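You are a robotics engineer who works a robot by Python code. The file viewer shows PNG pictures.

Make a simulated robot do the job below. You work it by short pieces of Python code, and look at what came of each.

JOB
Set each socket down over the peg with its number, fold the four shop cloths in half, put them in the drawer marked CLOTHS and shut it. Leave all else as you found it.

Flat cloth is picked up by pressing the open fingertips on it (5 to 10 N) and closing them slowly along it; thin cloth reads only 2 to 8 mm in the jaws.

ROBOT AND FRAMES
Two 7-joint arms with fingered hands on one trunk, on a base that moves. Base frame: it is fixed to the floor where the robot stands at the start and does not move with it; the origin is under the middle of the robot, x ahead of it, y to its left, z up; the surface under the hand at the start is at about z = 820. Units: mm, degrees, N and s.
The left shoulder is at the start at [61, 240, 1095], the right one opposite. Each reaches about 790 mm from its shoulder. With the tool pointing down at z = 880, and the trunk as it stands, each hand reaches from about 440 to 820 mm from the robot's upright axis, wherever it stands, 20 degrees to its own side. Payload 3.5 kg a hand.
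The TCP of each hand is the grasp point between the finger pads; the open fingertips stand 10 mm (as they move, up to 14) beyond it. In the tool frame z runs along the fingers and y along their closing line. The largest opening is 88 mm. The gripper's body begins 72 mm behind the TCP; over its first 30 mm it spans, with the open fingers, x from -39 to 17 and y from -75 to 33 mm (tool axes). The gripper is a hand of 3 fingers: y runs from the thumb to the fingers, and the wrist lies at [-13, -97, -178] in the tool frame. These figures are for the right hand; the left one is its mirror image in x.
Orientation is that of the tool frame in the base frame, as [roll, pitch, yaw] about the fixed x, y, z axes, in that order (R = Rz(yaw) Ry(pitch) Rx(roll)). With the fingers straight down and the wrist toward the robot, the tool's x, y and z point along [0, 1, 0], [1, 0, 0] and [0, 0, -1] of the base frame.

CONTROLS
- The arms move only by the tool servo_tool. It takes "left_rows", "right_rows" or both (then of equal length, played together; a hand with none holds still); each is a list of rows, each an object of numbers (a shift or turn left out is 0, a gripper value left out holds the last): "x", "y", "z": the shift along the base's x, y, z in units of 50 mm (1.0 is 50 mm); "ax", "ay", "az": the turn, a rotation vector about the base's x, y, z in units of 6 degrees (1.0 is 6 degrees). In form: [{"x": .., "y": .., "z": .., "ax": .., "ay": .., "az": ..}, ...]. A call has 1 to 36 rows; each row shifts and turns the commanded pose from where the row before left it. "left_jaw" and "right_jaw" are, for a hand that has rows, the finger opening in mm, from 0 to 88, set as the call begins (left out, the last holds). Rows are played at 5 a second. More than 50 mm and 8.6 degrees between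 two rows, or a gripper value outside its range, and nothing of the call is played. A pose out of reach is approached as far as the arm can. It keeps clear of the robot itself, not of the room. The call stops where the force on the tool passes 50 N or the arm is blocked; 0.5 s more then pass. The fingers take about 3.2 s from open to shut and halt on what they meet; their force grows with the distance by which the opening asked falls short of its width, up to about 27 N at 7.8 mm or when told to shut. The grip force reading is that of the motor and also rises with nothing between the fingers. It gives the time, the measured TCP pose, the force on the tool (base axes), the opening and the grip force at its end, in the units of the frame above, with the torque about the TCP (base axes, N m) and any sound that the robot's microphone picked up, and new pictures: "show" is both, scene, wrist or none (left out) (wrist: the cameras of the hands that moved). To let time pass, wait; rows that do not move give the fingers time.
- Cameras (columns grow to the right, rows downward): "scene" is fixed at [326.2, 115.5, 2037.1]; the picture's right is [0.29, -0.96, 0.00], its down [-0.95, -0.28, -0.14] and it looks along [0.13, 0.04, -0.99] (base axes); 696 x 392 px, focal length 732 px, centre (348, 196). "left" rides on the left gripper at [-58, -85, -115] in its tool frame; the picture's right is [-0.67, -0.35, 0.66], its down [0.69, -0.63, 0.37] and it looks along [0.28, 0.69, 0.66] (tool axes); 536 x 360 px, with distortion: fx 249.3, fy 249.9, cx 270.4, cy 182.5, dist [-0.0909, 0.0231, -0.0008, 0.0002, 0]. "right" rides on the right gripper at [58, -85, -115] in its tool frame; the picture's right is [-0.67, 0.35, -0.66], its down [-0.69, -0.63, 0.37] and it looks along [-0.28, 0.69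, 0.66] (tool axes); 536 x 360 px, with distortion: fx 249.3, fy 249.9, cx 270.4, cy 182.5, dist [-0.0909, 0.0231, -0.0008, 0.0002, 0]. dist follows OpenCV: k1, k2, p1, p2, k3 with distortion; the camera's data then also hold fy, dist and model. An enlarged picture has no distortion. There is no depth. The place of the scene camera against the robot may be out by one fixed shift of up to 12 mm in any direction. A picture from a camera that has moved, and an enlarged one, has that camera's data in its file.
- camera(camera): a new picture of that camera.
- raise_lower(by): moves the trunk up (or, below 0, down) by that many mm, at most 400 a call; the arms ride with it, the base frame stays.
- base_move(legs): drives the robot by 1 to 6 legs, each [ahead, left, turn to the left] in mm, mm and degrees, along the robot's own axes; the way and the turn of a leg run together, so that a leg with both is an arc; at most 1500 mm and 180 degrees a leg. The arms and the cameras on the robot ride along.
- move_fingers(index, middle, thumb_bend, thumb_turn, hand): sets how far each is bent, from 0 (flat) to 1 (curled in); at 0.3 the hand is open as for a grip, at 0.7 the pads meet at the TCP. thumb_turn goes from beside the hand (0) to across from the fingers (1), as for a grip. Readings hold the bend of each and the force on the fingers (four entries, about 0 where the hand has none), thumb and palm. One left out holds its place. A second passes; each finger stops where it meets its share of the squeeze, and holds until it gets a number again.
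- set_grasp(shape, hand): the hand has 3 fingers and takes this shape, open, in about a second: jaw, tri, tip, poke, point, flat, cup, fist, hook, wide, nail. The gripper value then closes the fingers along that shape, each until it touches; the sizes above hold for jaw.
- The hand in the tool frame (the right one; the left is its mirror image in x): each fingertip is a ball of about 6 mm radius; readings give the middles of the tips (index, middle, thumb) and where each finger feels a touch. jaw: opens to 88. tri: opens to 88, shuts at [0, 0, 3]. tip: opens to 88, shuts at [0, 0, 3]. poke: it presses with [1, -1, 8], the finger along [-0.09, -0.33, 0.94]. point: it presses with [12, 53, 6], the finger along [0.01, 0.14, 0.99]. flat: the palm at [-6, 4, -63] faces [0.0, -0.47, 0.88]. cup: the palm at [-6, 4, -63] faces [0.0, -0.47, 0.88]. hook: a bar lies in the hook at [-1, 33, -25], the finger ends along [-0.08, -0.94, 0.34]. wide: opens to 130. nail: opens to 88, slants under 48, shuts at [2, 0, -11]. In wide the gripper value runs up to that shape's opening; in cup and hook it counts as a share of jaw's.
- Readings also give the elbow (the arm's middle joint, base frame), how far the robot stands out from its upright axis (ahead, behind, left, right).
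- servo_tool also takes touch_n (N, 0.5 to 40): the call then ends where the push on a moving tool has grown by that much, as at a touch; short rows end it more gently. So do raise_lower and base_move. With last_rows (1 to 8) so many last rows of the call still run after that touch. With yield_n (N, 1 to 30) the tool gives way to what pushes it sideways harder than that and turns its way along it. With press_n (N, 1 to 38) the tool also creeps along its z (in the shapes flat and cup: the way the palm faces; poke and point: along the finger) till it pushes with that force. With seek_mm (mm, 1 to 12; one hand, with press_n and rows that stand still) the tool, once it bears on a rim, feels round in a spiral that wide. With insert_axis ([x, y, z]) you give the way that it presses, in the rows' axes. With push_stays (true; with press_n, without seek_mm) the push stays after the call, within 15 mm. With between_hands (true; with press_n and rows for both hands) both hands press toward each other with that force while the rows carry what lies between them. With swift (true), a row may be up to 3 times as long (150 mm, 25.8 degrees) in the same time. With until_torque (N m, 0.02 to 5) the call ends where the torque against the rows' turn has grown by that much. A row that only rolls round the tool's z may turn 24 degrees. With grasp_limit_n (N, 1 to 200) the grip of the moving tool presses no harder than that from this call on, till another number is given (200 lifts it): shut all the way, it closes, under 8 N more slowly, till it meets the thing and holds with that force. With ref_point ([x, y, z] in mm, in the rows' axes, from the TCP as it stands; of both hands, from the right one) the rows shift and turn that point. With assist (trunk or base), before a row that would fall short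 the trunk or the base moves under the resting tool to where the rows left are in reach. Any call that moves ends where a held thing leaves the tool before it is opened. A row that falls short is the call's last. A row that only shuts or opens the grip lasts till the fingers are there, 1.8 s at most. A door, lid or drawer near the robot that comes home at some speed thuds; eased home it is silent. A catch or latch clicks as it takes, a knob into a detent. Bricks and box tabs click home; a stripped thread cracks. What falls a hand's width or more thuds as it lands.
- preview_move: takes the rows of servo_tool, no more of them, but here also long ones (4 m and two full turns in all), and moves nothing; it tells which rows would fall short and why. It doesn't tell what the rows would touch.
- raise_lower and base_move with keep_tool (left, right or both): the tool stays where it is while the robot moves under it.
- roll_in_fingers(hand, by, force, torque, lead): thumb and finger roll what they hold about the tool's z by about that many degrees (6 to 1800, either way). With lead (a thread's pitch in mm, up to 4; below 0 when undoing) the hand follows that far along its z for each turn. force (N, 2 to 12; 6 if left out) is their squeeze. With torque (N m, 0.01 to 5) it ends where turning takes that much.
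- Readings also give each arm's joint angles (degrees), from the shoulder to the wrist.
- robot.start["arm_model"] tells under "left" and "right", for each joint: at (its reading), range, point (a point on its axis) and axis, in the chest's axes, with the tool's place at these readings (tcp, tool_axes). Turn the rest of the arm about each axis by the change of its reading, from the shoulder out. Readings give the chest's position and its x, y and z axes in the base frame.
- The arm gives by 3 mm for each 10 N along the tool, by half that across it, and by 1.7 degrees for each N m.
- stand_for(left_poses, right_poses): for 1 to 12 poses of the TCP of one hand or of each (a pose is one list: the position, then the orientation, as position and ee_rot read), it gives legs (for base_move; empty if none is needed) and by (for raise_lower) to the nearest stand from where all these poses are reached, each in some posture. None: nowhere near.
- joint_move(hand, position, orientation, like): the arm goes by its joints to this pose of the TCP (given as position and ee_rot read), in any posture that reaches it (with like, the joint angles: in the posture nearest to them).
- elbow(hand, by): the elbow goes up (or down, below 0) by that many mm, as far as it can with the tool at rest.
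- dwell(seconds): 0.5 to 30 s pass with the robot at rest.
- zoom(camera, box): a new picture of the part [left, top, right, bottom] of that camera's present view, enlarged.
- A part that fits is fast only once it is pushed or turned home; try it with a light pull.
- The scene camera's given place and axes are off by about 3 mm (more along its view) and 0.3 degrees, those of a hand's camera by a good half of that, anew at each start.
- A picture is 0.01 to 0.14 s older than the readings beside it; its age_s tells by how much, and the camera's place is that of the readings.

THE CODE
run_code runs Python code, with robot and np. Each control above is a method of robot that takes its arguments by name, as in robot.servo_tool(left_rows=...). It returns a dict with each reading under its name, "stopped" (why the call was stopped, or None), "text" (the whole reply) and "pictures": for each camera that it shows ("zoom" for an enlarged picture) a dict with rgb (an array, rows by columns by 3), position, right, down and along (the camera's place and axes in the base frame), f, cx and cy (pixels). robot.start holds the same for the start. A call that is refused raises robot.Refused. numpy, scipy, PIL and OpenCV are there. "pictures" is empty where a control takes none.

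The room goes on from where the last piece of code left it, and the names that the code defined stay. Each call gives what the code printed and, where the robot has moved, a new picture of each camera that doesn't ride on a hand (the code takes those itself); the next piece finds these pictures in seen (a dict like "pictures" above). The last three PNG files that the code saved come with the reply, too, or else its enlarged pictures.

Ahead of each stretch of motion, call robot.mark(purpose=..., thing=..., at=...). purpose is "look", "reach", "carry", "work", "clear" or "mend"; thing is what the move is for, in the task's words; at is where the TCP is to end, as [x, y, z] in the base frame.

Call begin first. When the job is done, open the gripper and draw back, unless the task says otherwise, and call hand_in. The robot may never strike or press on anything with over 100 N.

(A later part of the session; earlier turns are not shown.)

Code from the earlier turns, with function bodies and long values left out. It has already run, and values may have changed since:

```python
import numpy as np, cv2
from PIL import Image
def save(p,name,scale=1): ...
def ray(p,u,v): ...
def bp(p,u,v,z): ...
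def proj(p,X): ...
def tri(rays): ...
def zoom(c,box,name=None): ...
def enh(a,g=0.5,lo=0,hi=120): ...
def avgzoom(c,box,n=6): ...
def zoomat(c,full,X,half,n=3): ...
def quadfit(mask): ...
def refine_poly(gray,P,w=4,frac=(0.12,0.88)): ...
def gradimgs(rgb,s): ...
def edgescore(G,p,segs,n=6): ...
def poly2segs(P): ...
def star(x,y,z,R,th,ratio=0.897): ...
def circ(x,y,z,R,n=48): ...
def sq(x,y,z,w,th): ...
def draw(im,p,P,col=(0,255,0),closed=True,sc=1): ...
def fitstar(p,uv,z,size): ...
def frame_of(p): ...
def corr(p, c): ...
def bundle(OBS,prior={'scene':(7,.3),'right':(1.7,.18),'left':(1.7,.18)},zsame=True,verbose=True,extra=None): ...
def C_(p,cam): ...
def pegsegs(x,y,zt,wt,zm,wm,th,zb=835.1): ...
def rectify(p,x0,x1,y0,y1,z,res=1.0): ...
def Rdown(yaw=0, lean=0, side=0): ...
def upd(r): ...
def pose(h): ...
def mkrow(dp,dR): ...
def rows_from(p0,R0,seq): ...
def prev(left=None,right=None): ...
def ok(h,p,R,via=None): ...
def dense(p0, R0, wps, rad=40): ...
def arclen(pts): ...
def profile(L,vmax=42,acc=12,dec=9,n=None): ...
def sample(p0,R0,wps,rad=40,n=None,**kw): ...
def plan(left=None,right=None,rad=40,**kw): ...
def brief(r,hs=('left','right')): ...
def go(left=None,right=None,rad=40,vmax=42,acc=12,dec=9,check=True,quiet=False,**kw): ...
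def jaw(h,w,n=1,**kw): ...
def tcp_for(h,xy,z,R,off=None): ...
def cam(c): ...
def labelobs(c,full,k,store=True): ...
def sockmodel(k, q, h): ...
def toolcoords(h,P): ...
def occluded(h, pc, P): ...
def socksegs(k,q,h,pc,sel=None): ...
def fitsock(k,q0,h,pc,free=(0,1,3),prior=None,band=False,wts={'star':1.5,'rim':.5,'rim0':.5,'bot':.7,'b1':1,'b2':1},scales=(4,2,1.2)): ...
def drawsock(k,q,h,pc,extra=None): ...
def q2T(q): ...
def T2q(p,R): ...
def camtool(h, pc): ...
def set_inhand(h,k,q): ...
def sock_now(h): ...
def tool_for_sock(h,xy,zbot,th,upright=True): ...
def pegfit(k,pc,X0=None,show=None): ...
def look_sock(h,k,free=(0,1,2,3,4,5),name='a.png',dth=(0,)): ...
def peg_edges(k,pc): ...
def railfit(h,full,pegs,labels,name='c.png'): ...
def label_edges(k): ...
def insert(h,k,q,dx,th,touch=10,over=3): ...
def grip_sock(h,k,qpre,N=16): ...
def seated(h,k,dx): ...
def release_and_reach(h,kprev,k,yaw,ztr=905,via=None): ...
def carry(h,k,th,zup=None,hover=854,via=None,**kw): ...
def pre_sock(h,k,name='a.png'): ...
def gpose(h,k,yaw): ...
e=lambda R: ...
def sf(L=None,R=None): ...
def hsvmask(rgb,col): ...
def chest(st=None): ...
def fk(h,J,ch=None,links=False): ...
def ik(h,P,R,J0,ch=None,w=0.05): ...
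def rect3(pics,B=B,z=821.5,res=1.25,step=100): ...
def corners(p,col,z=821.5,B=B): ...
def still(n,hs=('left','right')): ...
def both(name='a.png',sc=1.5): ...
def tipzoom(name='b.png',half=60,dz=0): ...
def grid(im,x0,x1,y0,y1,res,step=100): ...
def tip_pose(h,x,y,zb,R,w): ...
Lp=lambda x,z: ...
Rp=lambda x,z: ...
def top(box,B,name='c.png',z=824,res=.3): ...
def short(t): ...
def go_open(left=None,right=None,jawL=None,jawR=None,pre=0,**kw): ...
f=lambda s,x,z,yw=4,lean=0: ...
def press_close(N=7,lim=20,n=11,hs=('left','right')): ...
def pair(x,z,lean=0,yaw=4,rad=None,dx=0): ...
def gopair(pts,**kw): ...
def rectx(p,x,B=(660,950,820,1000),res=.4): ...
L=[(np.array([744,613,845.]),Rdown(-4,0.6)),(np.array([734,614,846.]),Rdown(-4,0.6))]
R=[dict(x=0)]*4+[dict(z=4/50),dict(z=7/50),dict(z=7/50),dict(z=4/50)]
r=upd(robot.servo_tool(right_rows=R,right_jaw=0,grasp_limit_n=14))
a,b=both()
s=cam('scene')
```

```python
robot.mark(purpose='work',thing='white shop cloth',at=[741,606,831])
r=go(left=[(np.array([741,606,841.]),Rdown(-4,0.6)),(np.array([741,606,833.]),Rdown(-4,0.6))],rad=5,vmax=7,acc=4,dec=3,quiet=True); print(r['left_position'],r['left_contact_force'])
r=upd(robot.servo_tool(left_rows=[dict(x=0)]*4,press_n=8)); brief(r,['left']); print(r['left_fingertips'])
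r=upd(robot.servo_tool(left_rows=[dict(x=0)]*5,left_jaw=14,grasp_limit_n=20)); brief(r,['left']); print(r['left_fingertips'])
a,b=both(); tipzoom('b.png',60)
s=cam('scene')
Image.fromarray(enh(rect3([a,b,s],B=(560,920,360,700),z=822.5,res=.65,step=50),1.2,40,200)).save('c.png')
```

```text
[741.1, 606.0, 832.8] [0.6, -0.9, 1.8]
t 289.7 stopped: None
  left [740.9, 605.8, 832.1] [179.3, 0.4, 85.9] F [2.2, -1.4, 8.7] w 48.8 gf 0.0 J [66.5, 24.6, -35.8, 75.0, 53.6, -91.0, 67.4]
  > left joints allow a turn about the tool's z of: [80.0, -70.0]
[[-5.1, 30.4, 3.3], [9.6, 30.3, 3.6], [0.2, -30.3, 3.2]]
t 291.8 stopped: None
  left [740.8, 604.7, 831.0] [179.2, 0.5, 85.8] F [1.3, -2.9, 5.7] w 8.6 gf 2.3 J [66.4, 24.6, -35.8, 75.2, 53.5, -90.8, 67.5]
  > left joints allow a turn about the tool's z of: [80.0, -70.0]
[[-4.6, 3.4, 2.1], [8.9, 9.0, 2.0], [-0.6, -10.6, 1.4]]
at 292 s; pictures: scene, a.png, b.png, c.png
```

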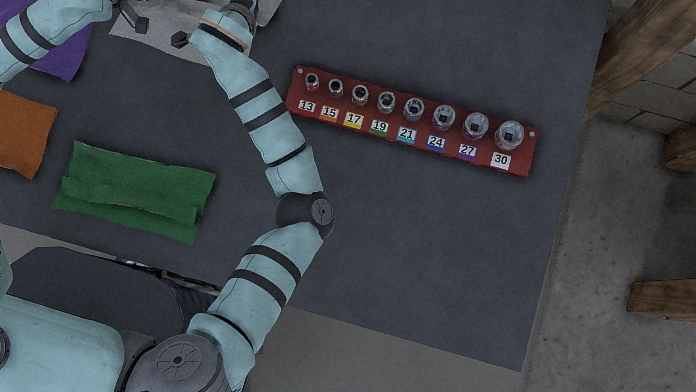

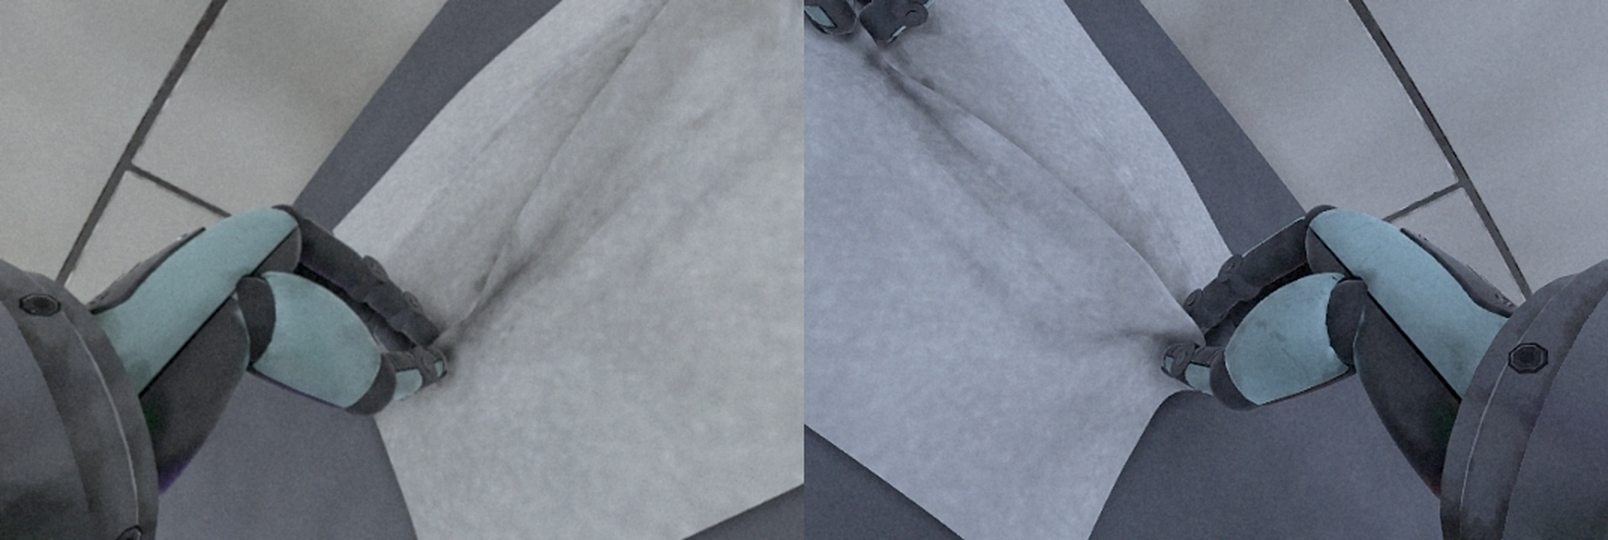

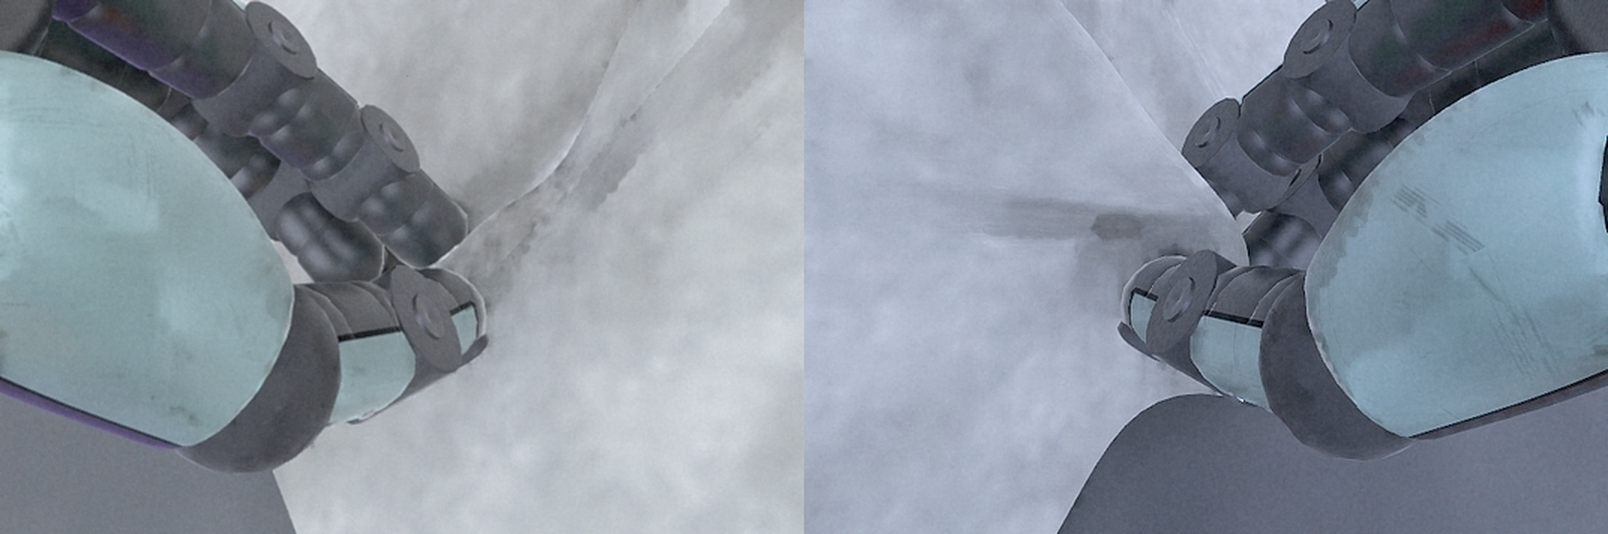

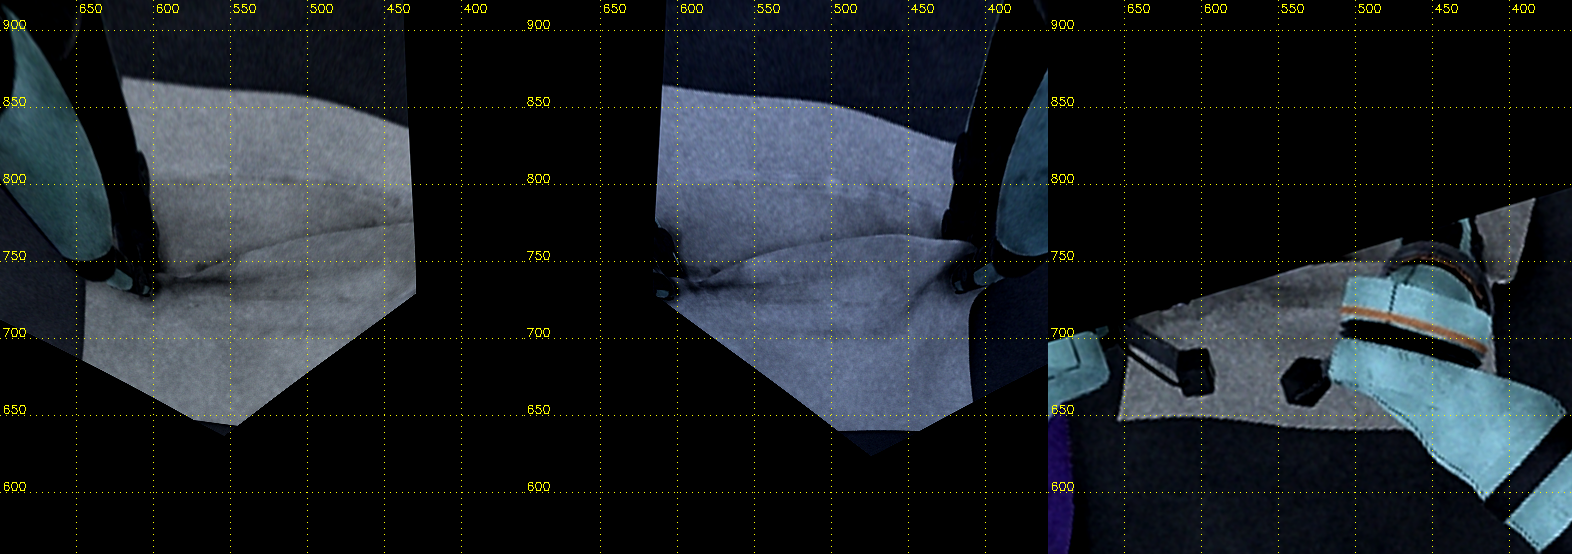

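```python
p0,_=pose('left')
z1=zoomat('right',b,p0+[0,-15,0],36,5); z2=zoomat('left',a,p0+[0,-15,0],45,5)
i1=enh(z1['rgb'],1.1,20,200); i2=enh(z2['rgb'],1.1,20,200)
Image.fromarray(i1).resize((i1.shape[1]*2,i1.shape[0]*2),Image.LANCZOS).save('a.png')
Image.fromarray(i2).resize((i2.shape[1]*2,i2.shape[0]*2),Image.LANCZOS).save('b.png')
```

```text
at 292 s; pictures: a.png, b.png
```

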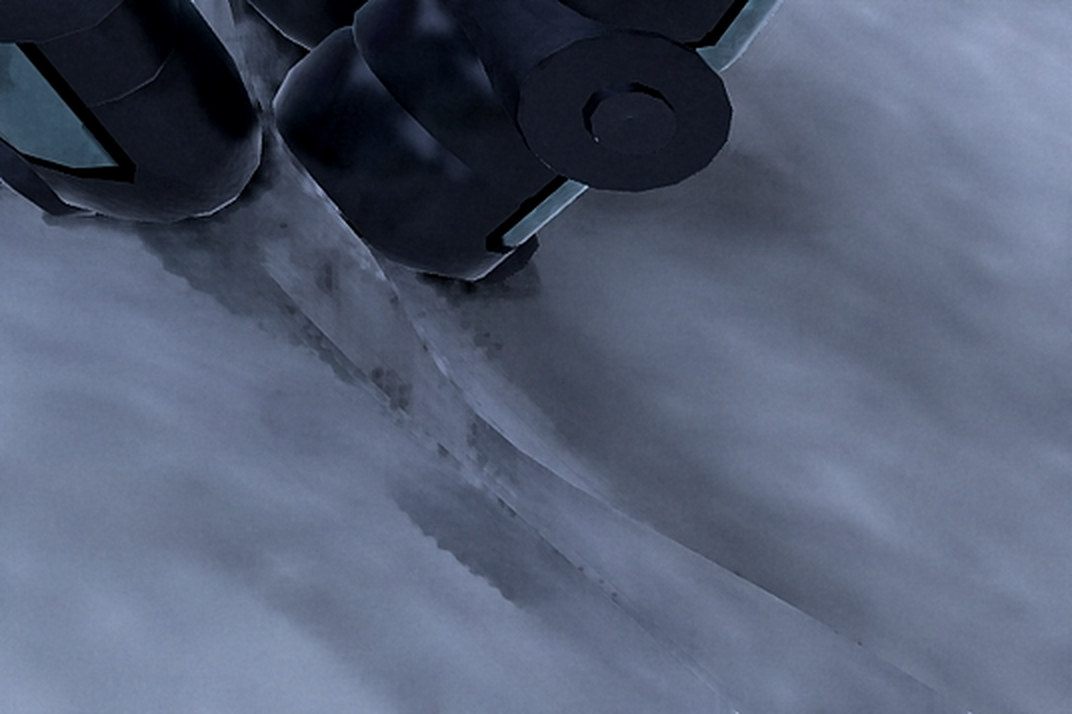

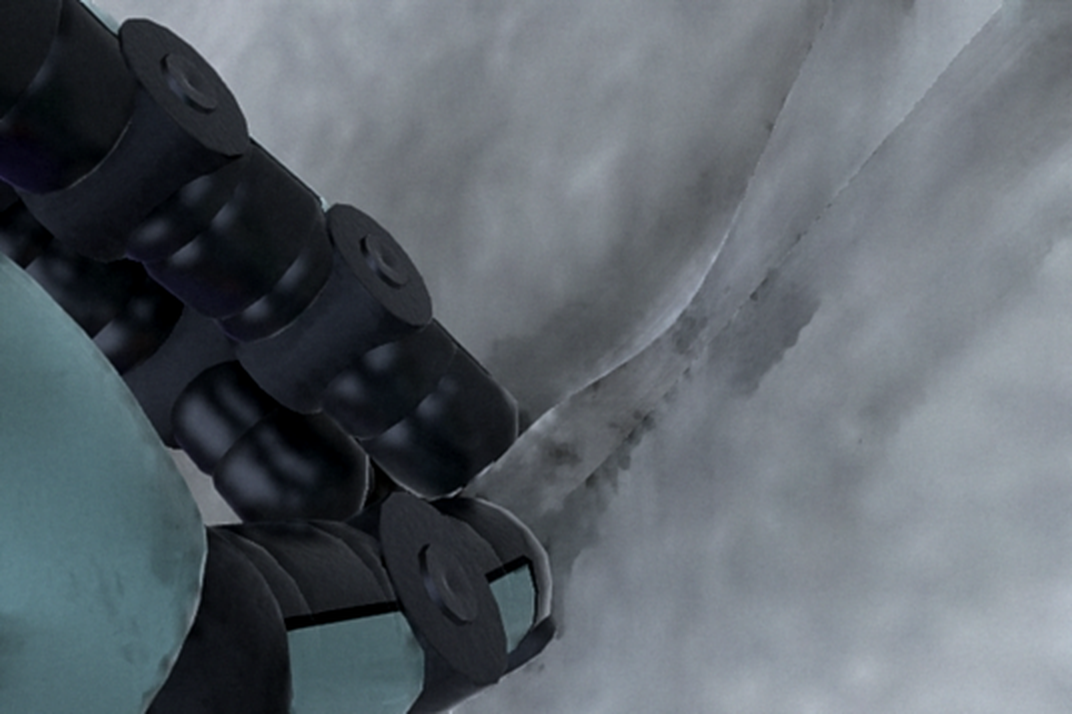

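```python
L=[dict(x=0)]*4+[dict(z=4/50),dict(z=7/50,x=-1/50),dict(z=7/50,x=-2/50),dict(z=5/50,x=-2/50)]
r=upd(robot.servo_tool(left_rows=L,left_jaw=0,grasp_limit_n=14)); brief(r); print(r['left_fingertips'],r['right_fingertips'])
a,b=both(); tipzoom('b.png',60)
s=cam('scene')
Image.fromarray(enh(rect3([a,b,s],B=(560,920,360,700),z=822.5,res=.65,step=50),1.2,40,200)).save('c.png')
```

```text
t 294.0 stopped: None
  left [736.0, 606.2, 852.2] [179.3, 0.4, 85.9] F [1.2, 0.0, 0.9] w 0.7 gf 13.9 J [67.1, 25.3, -34.4, 78.3, 56.0, -95.8, 69.5]
  right [730.0, 425.4, 851.1] [179.3, 0.3, 94.0] F [-1.0, -0.1, 0.6] w 3.0 gf 13.8 J [66.3, 27.5, -35.4, 80.7, 57.4, -96.2, 70.1]
  > left joints allow a turn about the tool's z of: [80.0, -80.0]
[[-4.0, 1.9, 3.4], [8.7, 3.7, 1.7], [-0.4, -9.0, 1.4]] [[5.8, 4.4, 3.0], [-9.2, 5.4, 3.3], [1.6, -7.8, 0.5]]
at 294 s; pictures: scene, a.png, b.png, c.png
```

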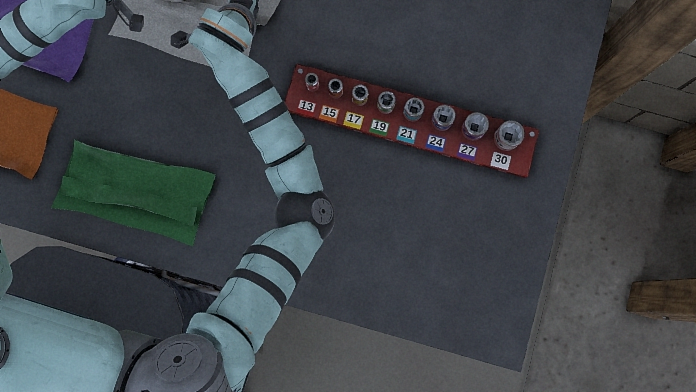

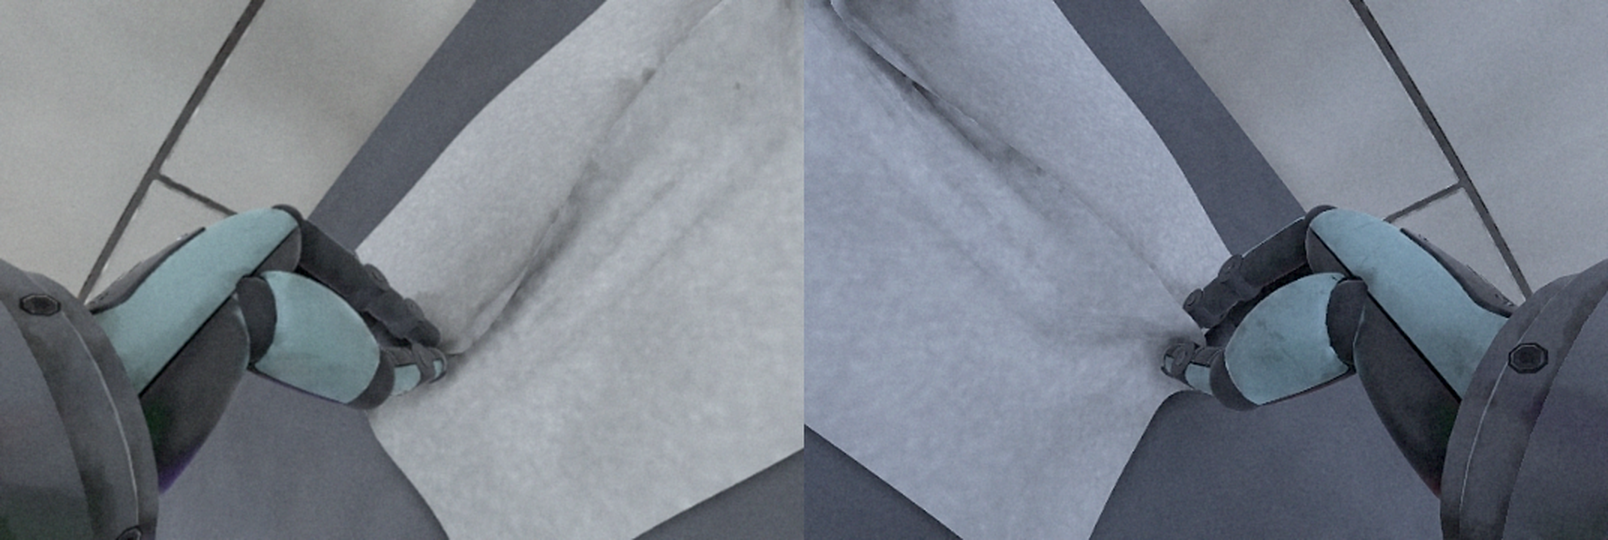

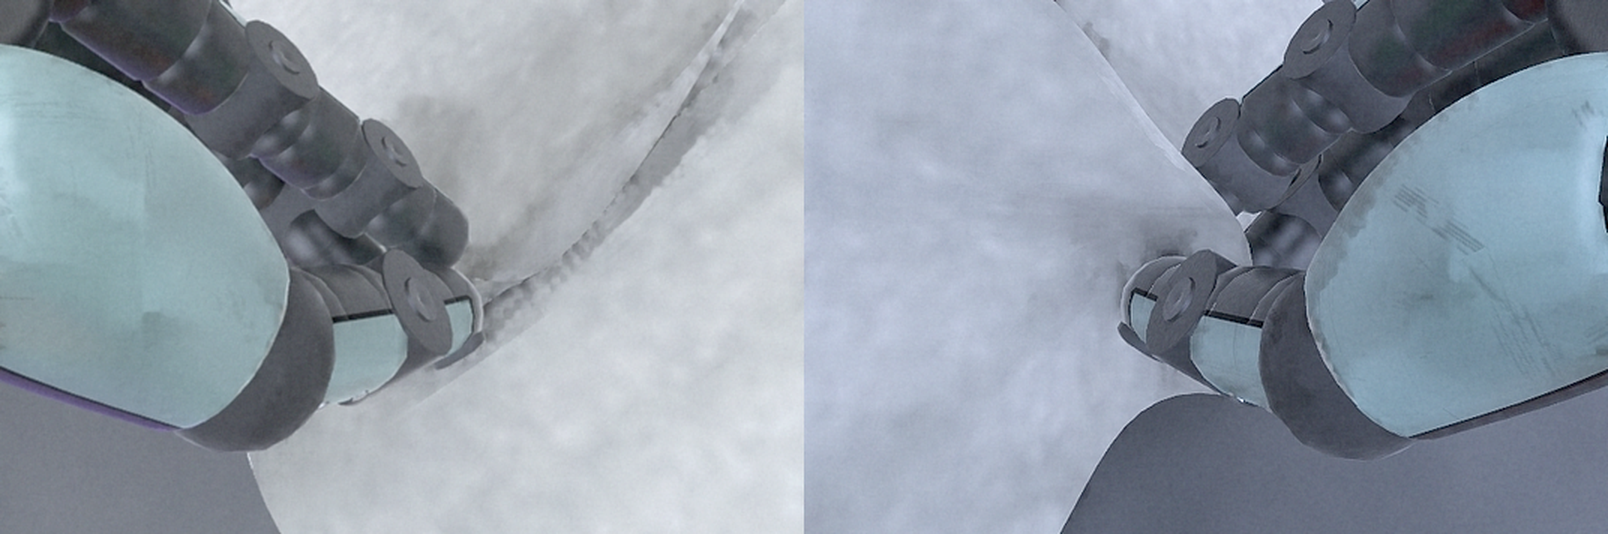

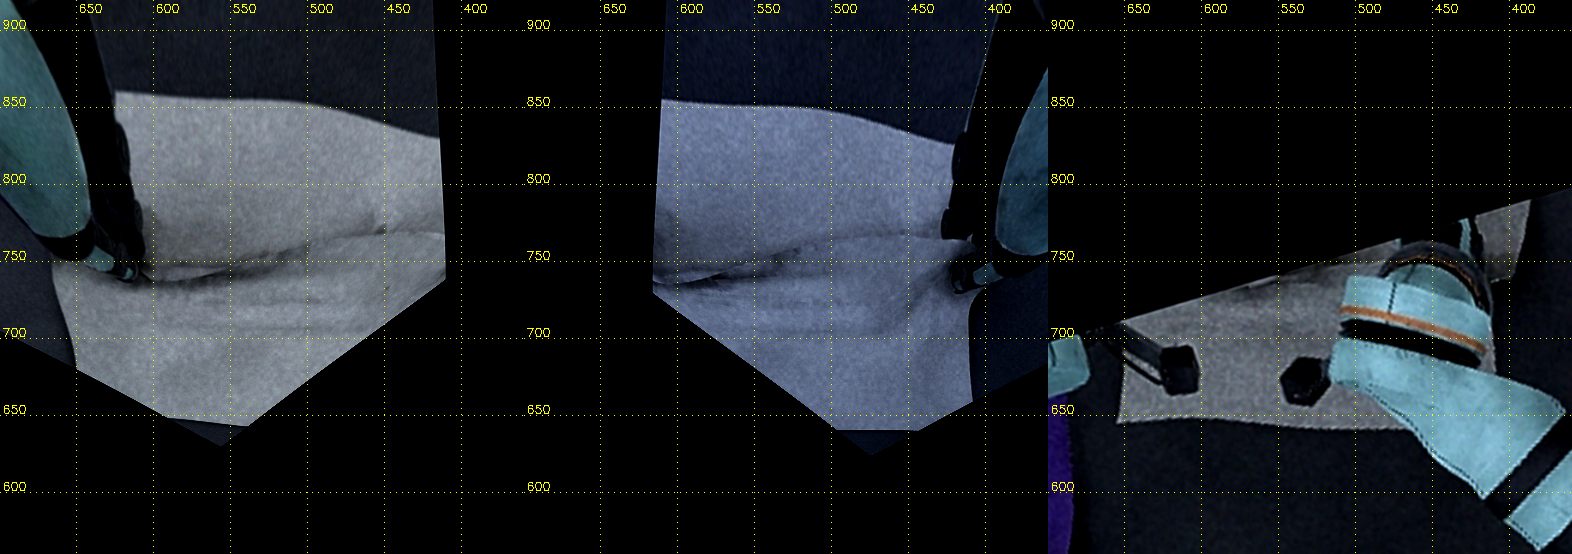

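```python
robot.mark(purpose='work',thing='white shop cloth',at=[712,516,972])
yl,yr=605,426
r=gopair([pair(733,890,0.6,dx=-2)],vmax=10,acc=4,dec=5)
print(r['left_fingertips'],r['right_fingertips'])
a,b=both(); tipzoom('b.png',60)
```

```text
t 295.6 stopped: None
  left [734.9, 604.5, 889.5] [179.6, -0.1, 86.3] F [-0.4, -2.5, 0.2] w 0.7 gf 14.1 J [70.2, 25.3, -32.3, 79.6, 60.2, -103.0, 72.1]
  right [731.5, 425.7, 889.5] [179.5, -0.1, 94.1] F [-1.3, 1.1, 0.3] w 2.6 gf 13.7 J [69.5, 27.9, -33.0, 81.6, 62.1, -102.0, 71.5]
  > left joints allow a turn about the tool's z of: [90.0, -80.0]
  > right joints allow a turn about the tool's z of: [80.0, -90.0]
[[-4.0, 1.9, 3.4], [8.7, 3.7, 1.7], [-0.4, -9.0, 1.4]] [[5.8, 4.4, 3.0], [-9.2, 5.4, 3.3], [1.6, -7.8, 0.5]]
at 296 s; pictures: scene, a.png, b.png
```

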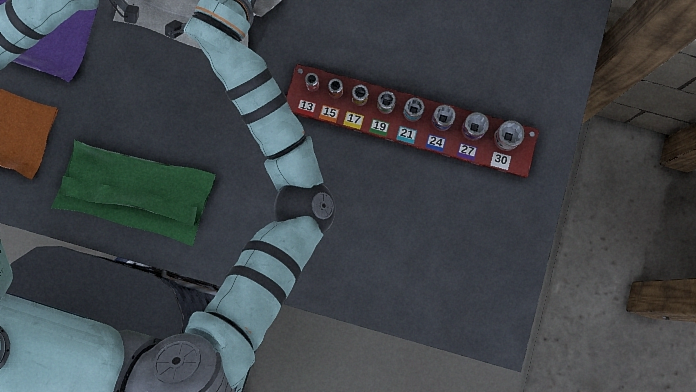

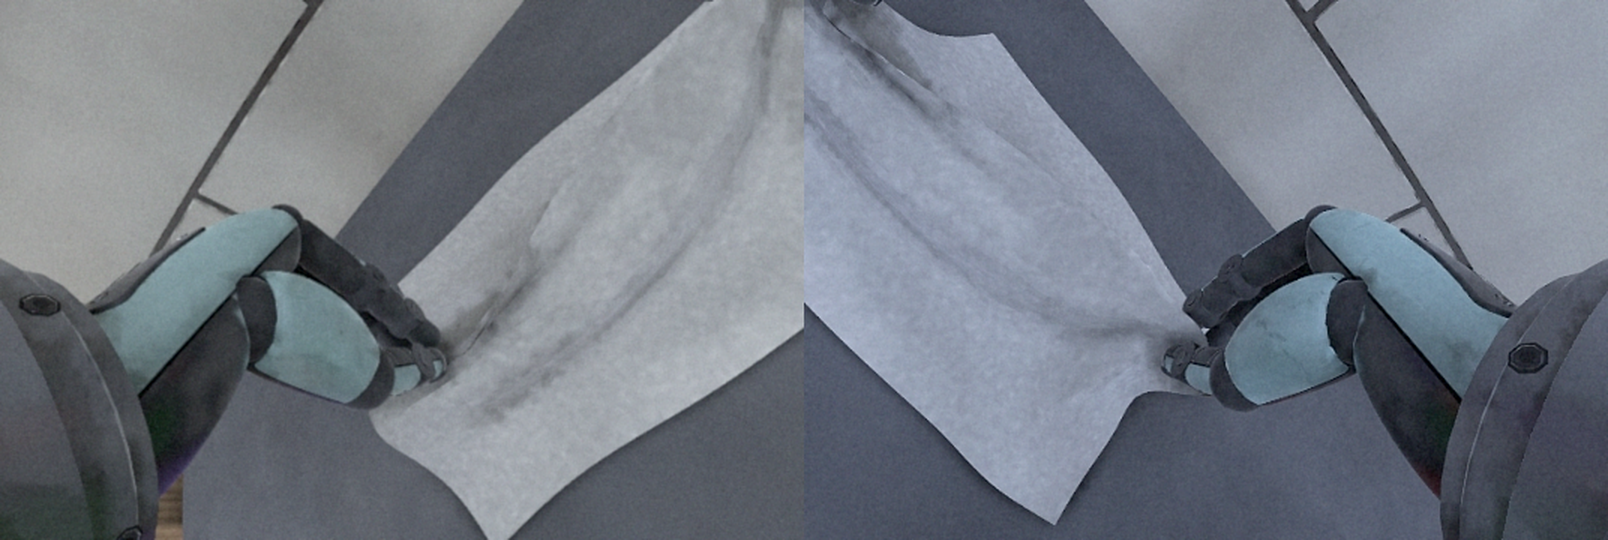

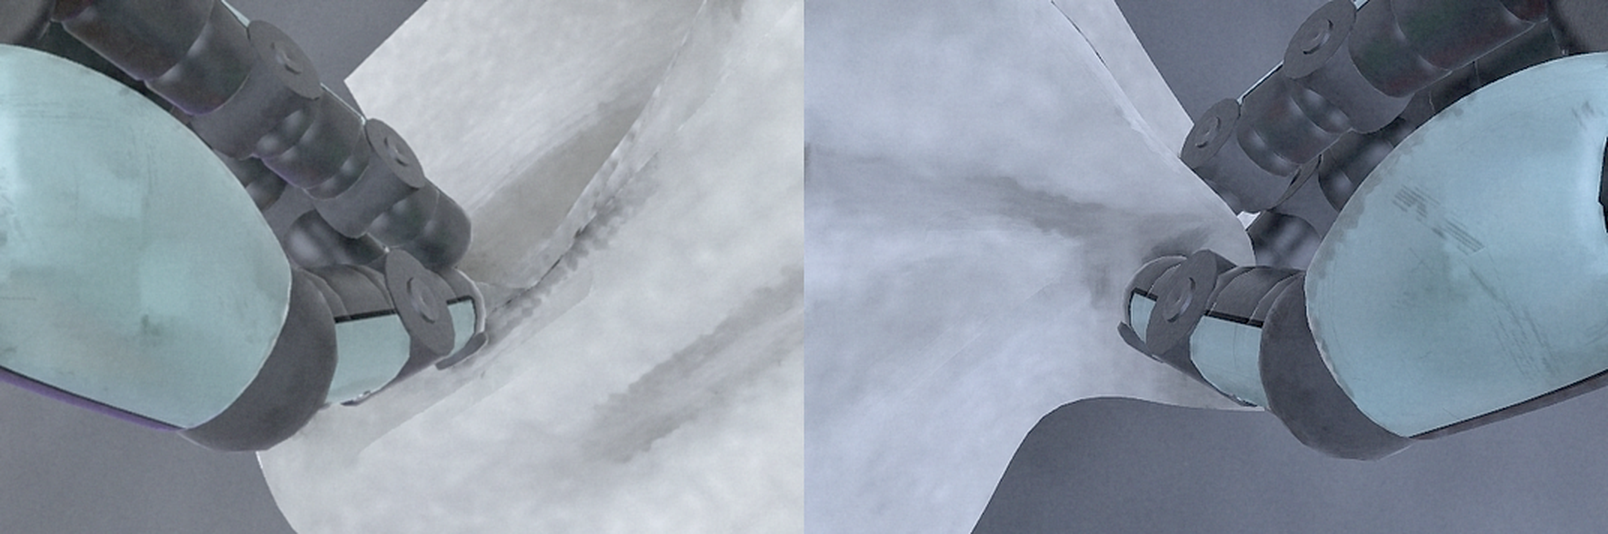

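```python
yl,yr=603.5,426.5
r=gopair([pair(731,940,0.6,dx=-1),pair(715,975,0,dx=0)],rad=25,vmax=16,acc=6,dec=5)
a,b=both()
zz=avgzoom('scene',[110,0,290,100],3); im1=enh(zz['rgb'],.8,0,230)
Image.fromarray(im1).resize((1392,784),Image.LANCZOS).save('b.png')
Image.fromarray(enh(np.hstack([rectx(a,705,B=(370,660,820,1000)),rectx(b,705,B=(370,660,820,1000))]),1,0,230)).save('c.png')
```

```text
t 297.7 stopped: None
  left [715.2, 603.7, 974.8] [179.9, 0.1, 85.7] F [0.1, -1.7, 1.1] w 0.7 gf 13.9 J [76.4, 26.6, -27.4, 85.1, 73.1, -120.2, 80.2]
  right [714.9, 426.8, 973.5] [179.9, 0.0, 94.1] F [-1.4, 1.1, 0.0] w 2.6 gf 14.3 J [76.4, 29.5, -29.0, 86.0, 74.7, -118.3, 79.7]
  > left joints allow a turn about the tool's z of: [100.0, -60.0]
  > right joints allow a turn about the tool's z of: [60.0, -100.0]
at 299 s; pictures: scene, a.png, b.png, c.png
```

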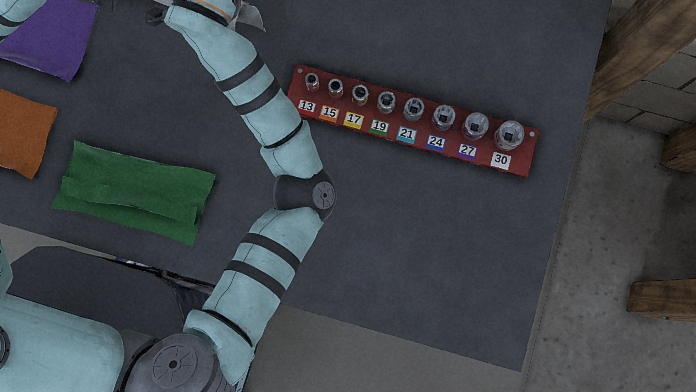

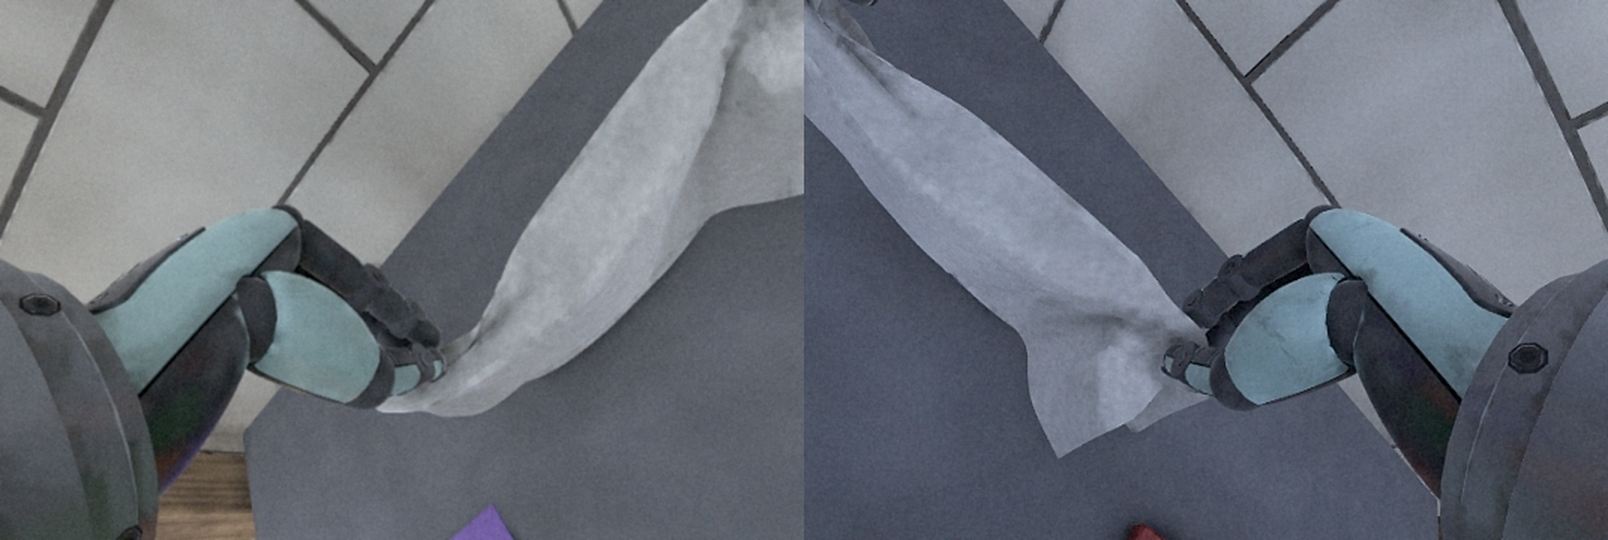

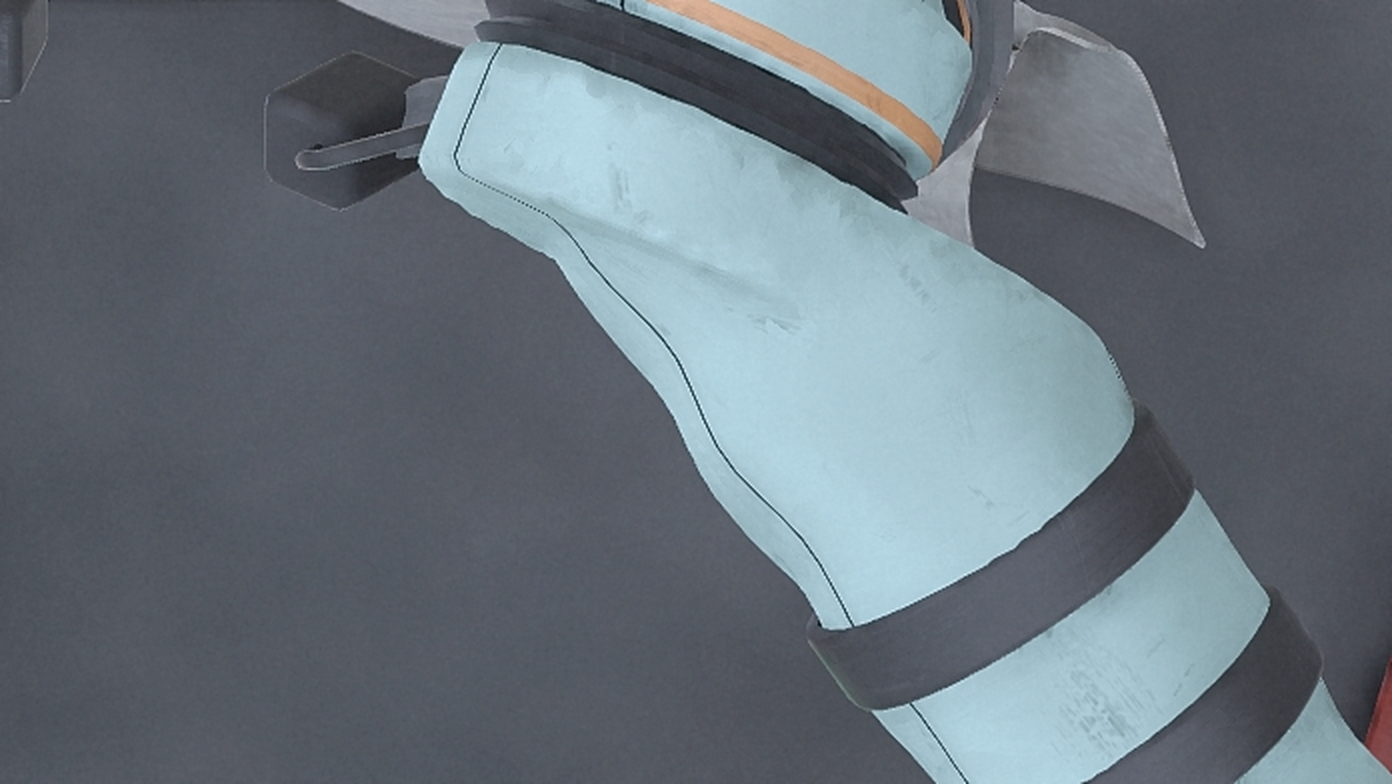

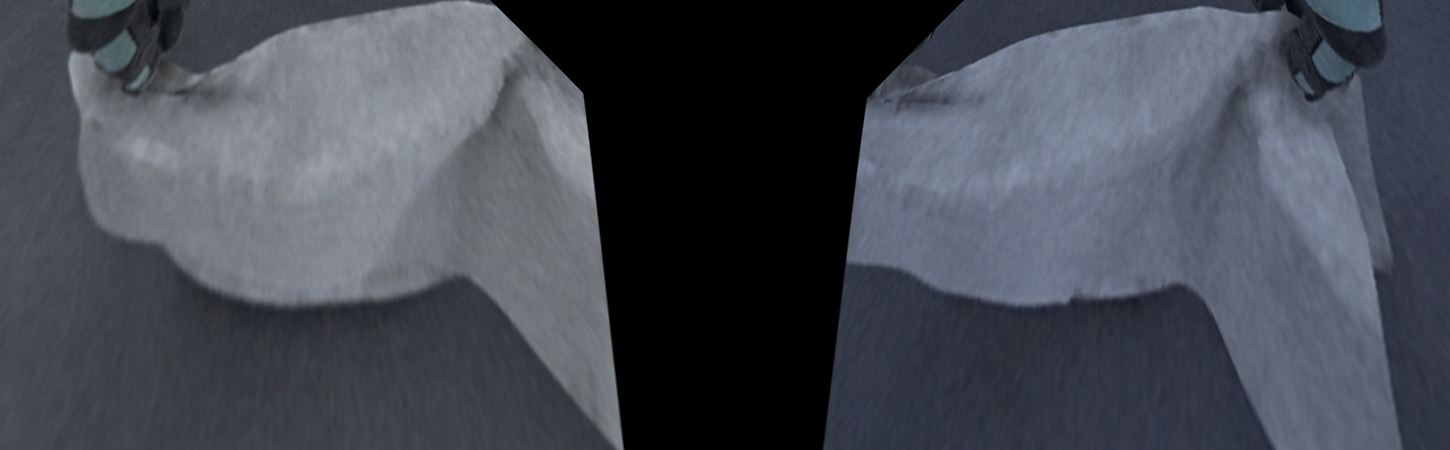

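```python
robot.mark(purpose='work',thing='white shop cloth',at=[552,515,843])
pts=[pair(720,945,0),pair(650,908,3),pair(580,856,8),pair(552,843,12)]
r=gopair(pts,rad=14,vmax=14,acc=5,dec=4)
a,b=both()
zz=avgzoom('scene',[80,10,280,122],3); im1=enh(zz['rgb'],.9,0,230)
Image.fromarray(im1).resize((1392,784),Image.LANCZOS).save('b.png')
Image.fromarray(enh(rect3([a,b],B=(480,760,350,680),z=826,res=.6,step=50),1,0,230)).save('c.png')
```

```text
t 303.7 stopped: stopped in row 19 (left hand): the arm was blocked (forearm on something outside); the commanded pose is now the measured one
  left [566.0, 602.8, 853.8] [169.3, 0.1, 86.2] F [-1.0, -0.5, 0.5] w 0.7 gf 13.8 J [49.0, 33.9, -42.7, 126.3, 52.7, -120.7, 101.8]
  right [562.3, 425.6, 848.7] [169.7, -0.1, 93.8] F [-1.2, 0.6, 0.7] w 2.6 gf 13.7 J [46.1, 34.9, -40.6, 127.5, 51.8, -118.7, 98.4]
  > left joints allow a turn about the tool's z of: [320.0, -60.0]
  > right joints allow a turn about the tool's z of: [60.0, -320.0]
  > the left forearm leant on something, up to 52 N
  > hardest press of base, trunk or arm so far: 51 N
  > stops so far: 1
  > stopped in row 19 (left hand): the arm was blocked (forearm on something outside); the commanded pose is now the measured one
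at 304 s; hardest press of base, trunk or arm so far: 51 N; pictures: scene, a.png, b.png, c.png
```

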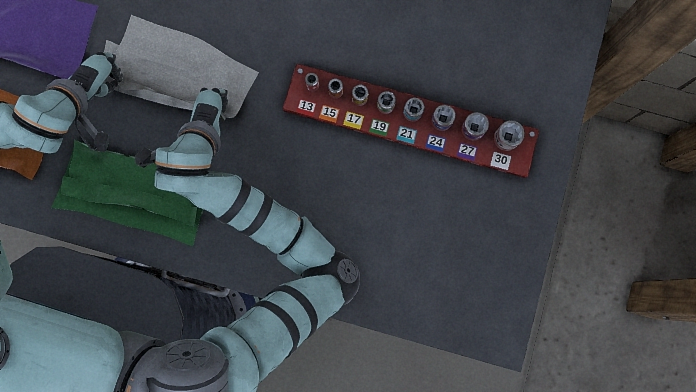

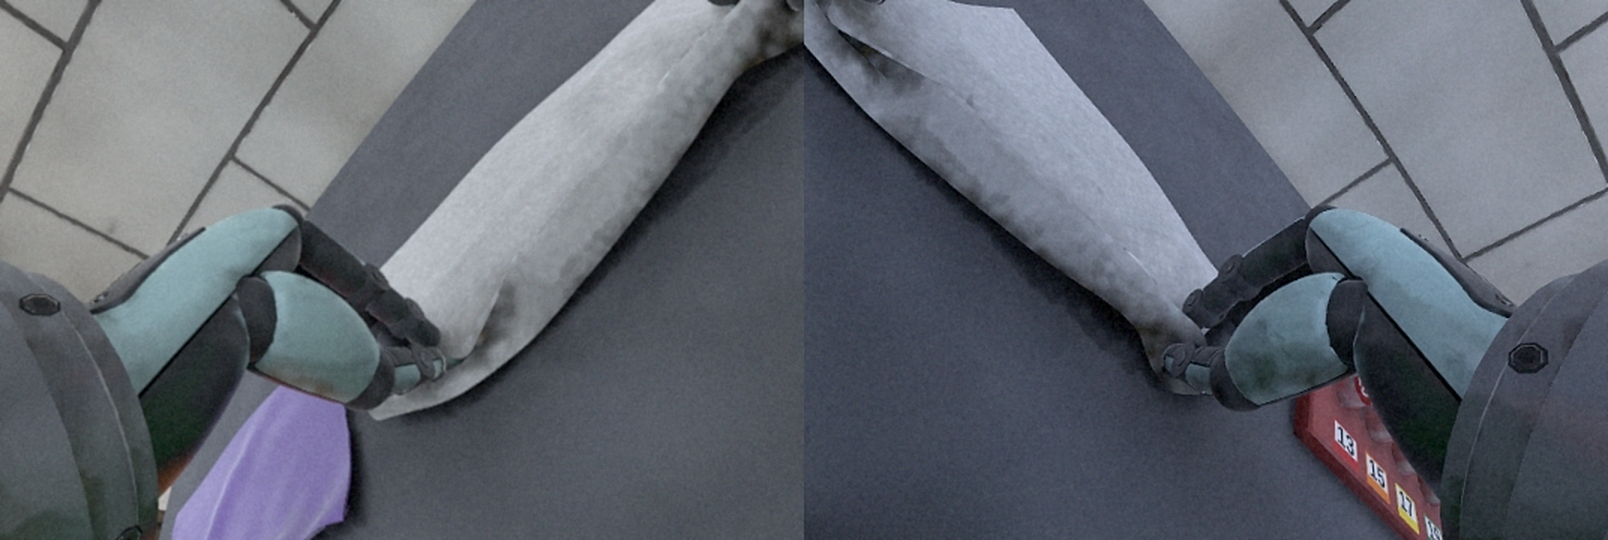

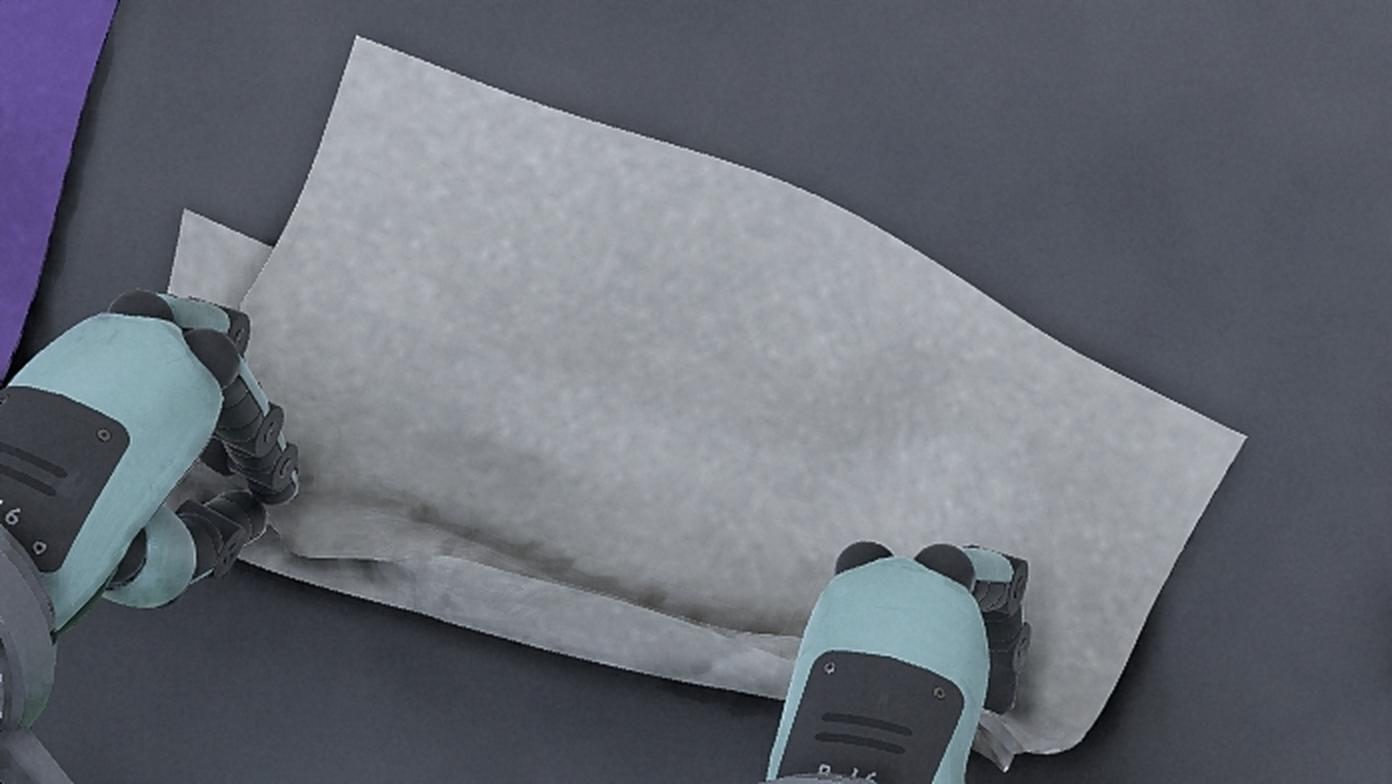

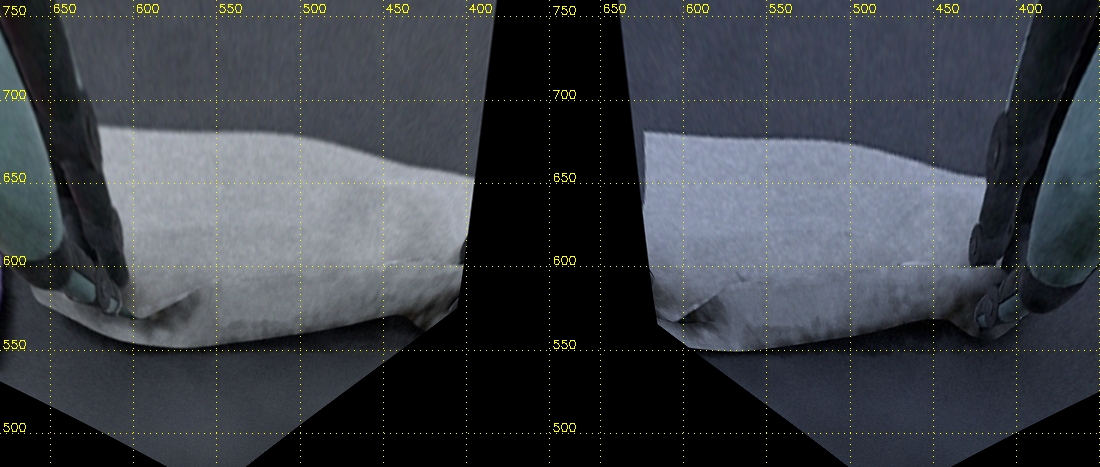

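```python
print(r['left_elbow'],r['right_elbow'],r['chest position'],r['trunk travel left (down, up)'],r['stands out'],r['robot x, y, heading'])
print(robot.start['arm_model']['left'])
s=cam('scene'); Image.fromarray(enh(s['rgb'],.8,0,220)).resize((1392,784),Image.LANCZOS).save('c.png')
```

```text
[361.0, 877.0, 897.0] [346.0, 157.0, 891.0] [107.8, 522.3, 1094.9] [-175.0, 279.0] [530.0, 250.0, 430.0, 440.0] [73.9, 523.4, -0.4]
{'at': [-30.97, 64.6, 33.43, 131.84, 79.11, -68.06, 39.36], 'range': [[-66.0, 170.0], [-23.0, 147.0], [-147.0, 147.0], [2.0, 144.0], [-164.0, 164.0], [-164.0, 164.0], [-172.0, 172.0]], 'point': [[37.4, 171.1, 1.1], [27.1, 237.7, 3.9], [-4.3, 316.7, -26.4], [-51.0, 512.2, -96.3], [43.5, 510.9, -80.0], [222.5, 452.5, -31.3], [264.0, 452.5, -67.4]], 'axis': [[0.001, -0.9548, -0.2971], [0.8584, 0.1532, -0.4895], [0.3479, -0.8752, 0.3361], [0.1584, -0.2984, -0.9412], [-0.9205, 0.3003, -0.2501], [-0.7383, -0.669, -0.0859], [-0.7544, 0.0006, 0.6565]], 'slides': [False, False, False, False, False, False, False], 'tcp': [354.1, 439.7, -185.2], 'tool_axes': [[0.0008, 1.0, -0.0001], [0.9783, -0.0007, 0.2074], [0.2074, -0.0002, -0.9783]]}
at 304 s; hardest press of base, trunk or arm so far: 51 N; pictures: c.png
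```

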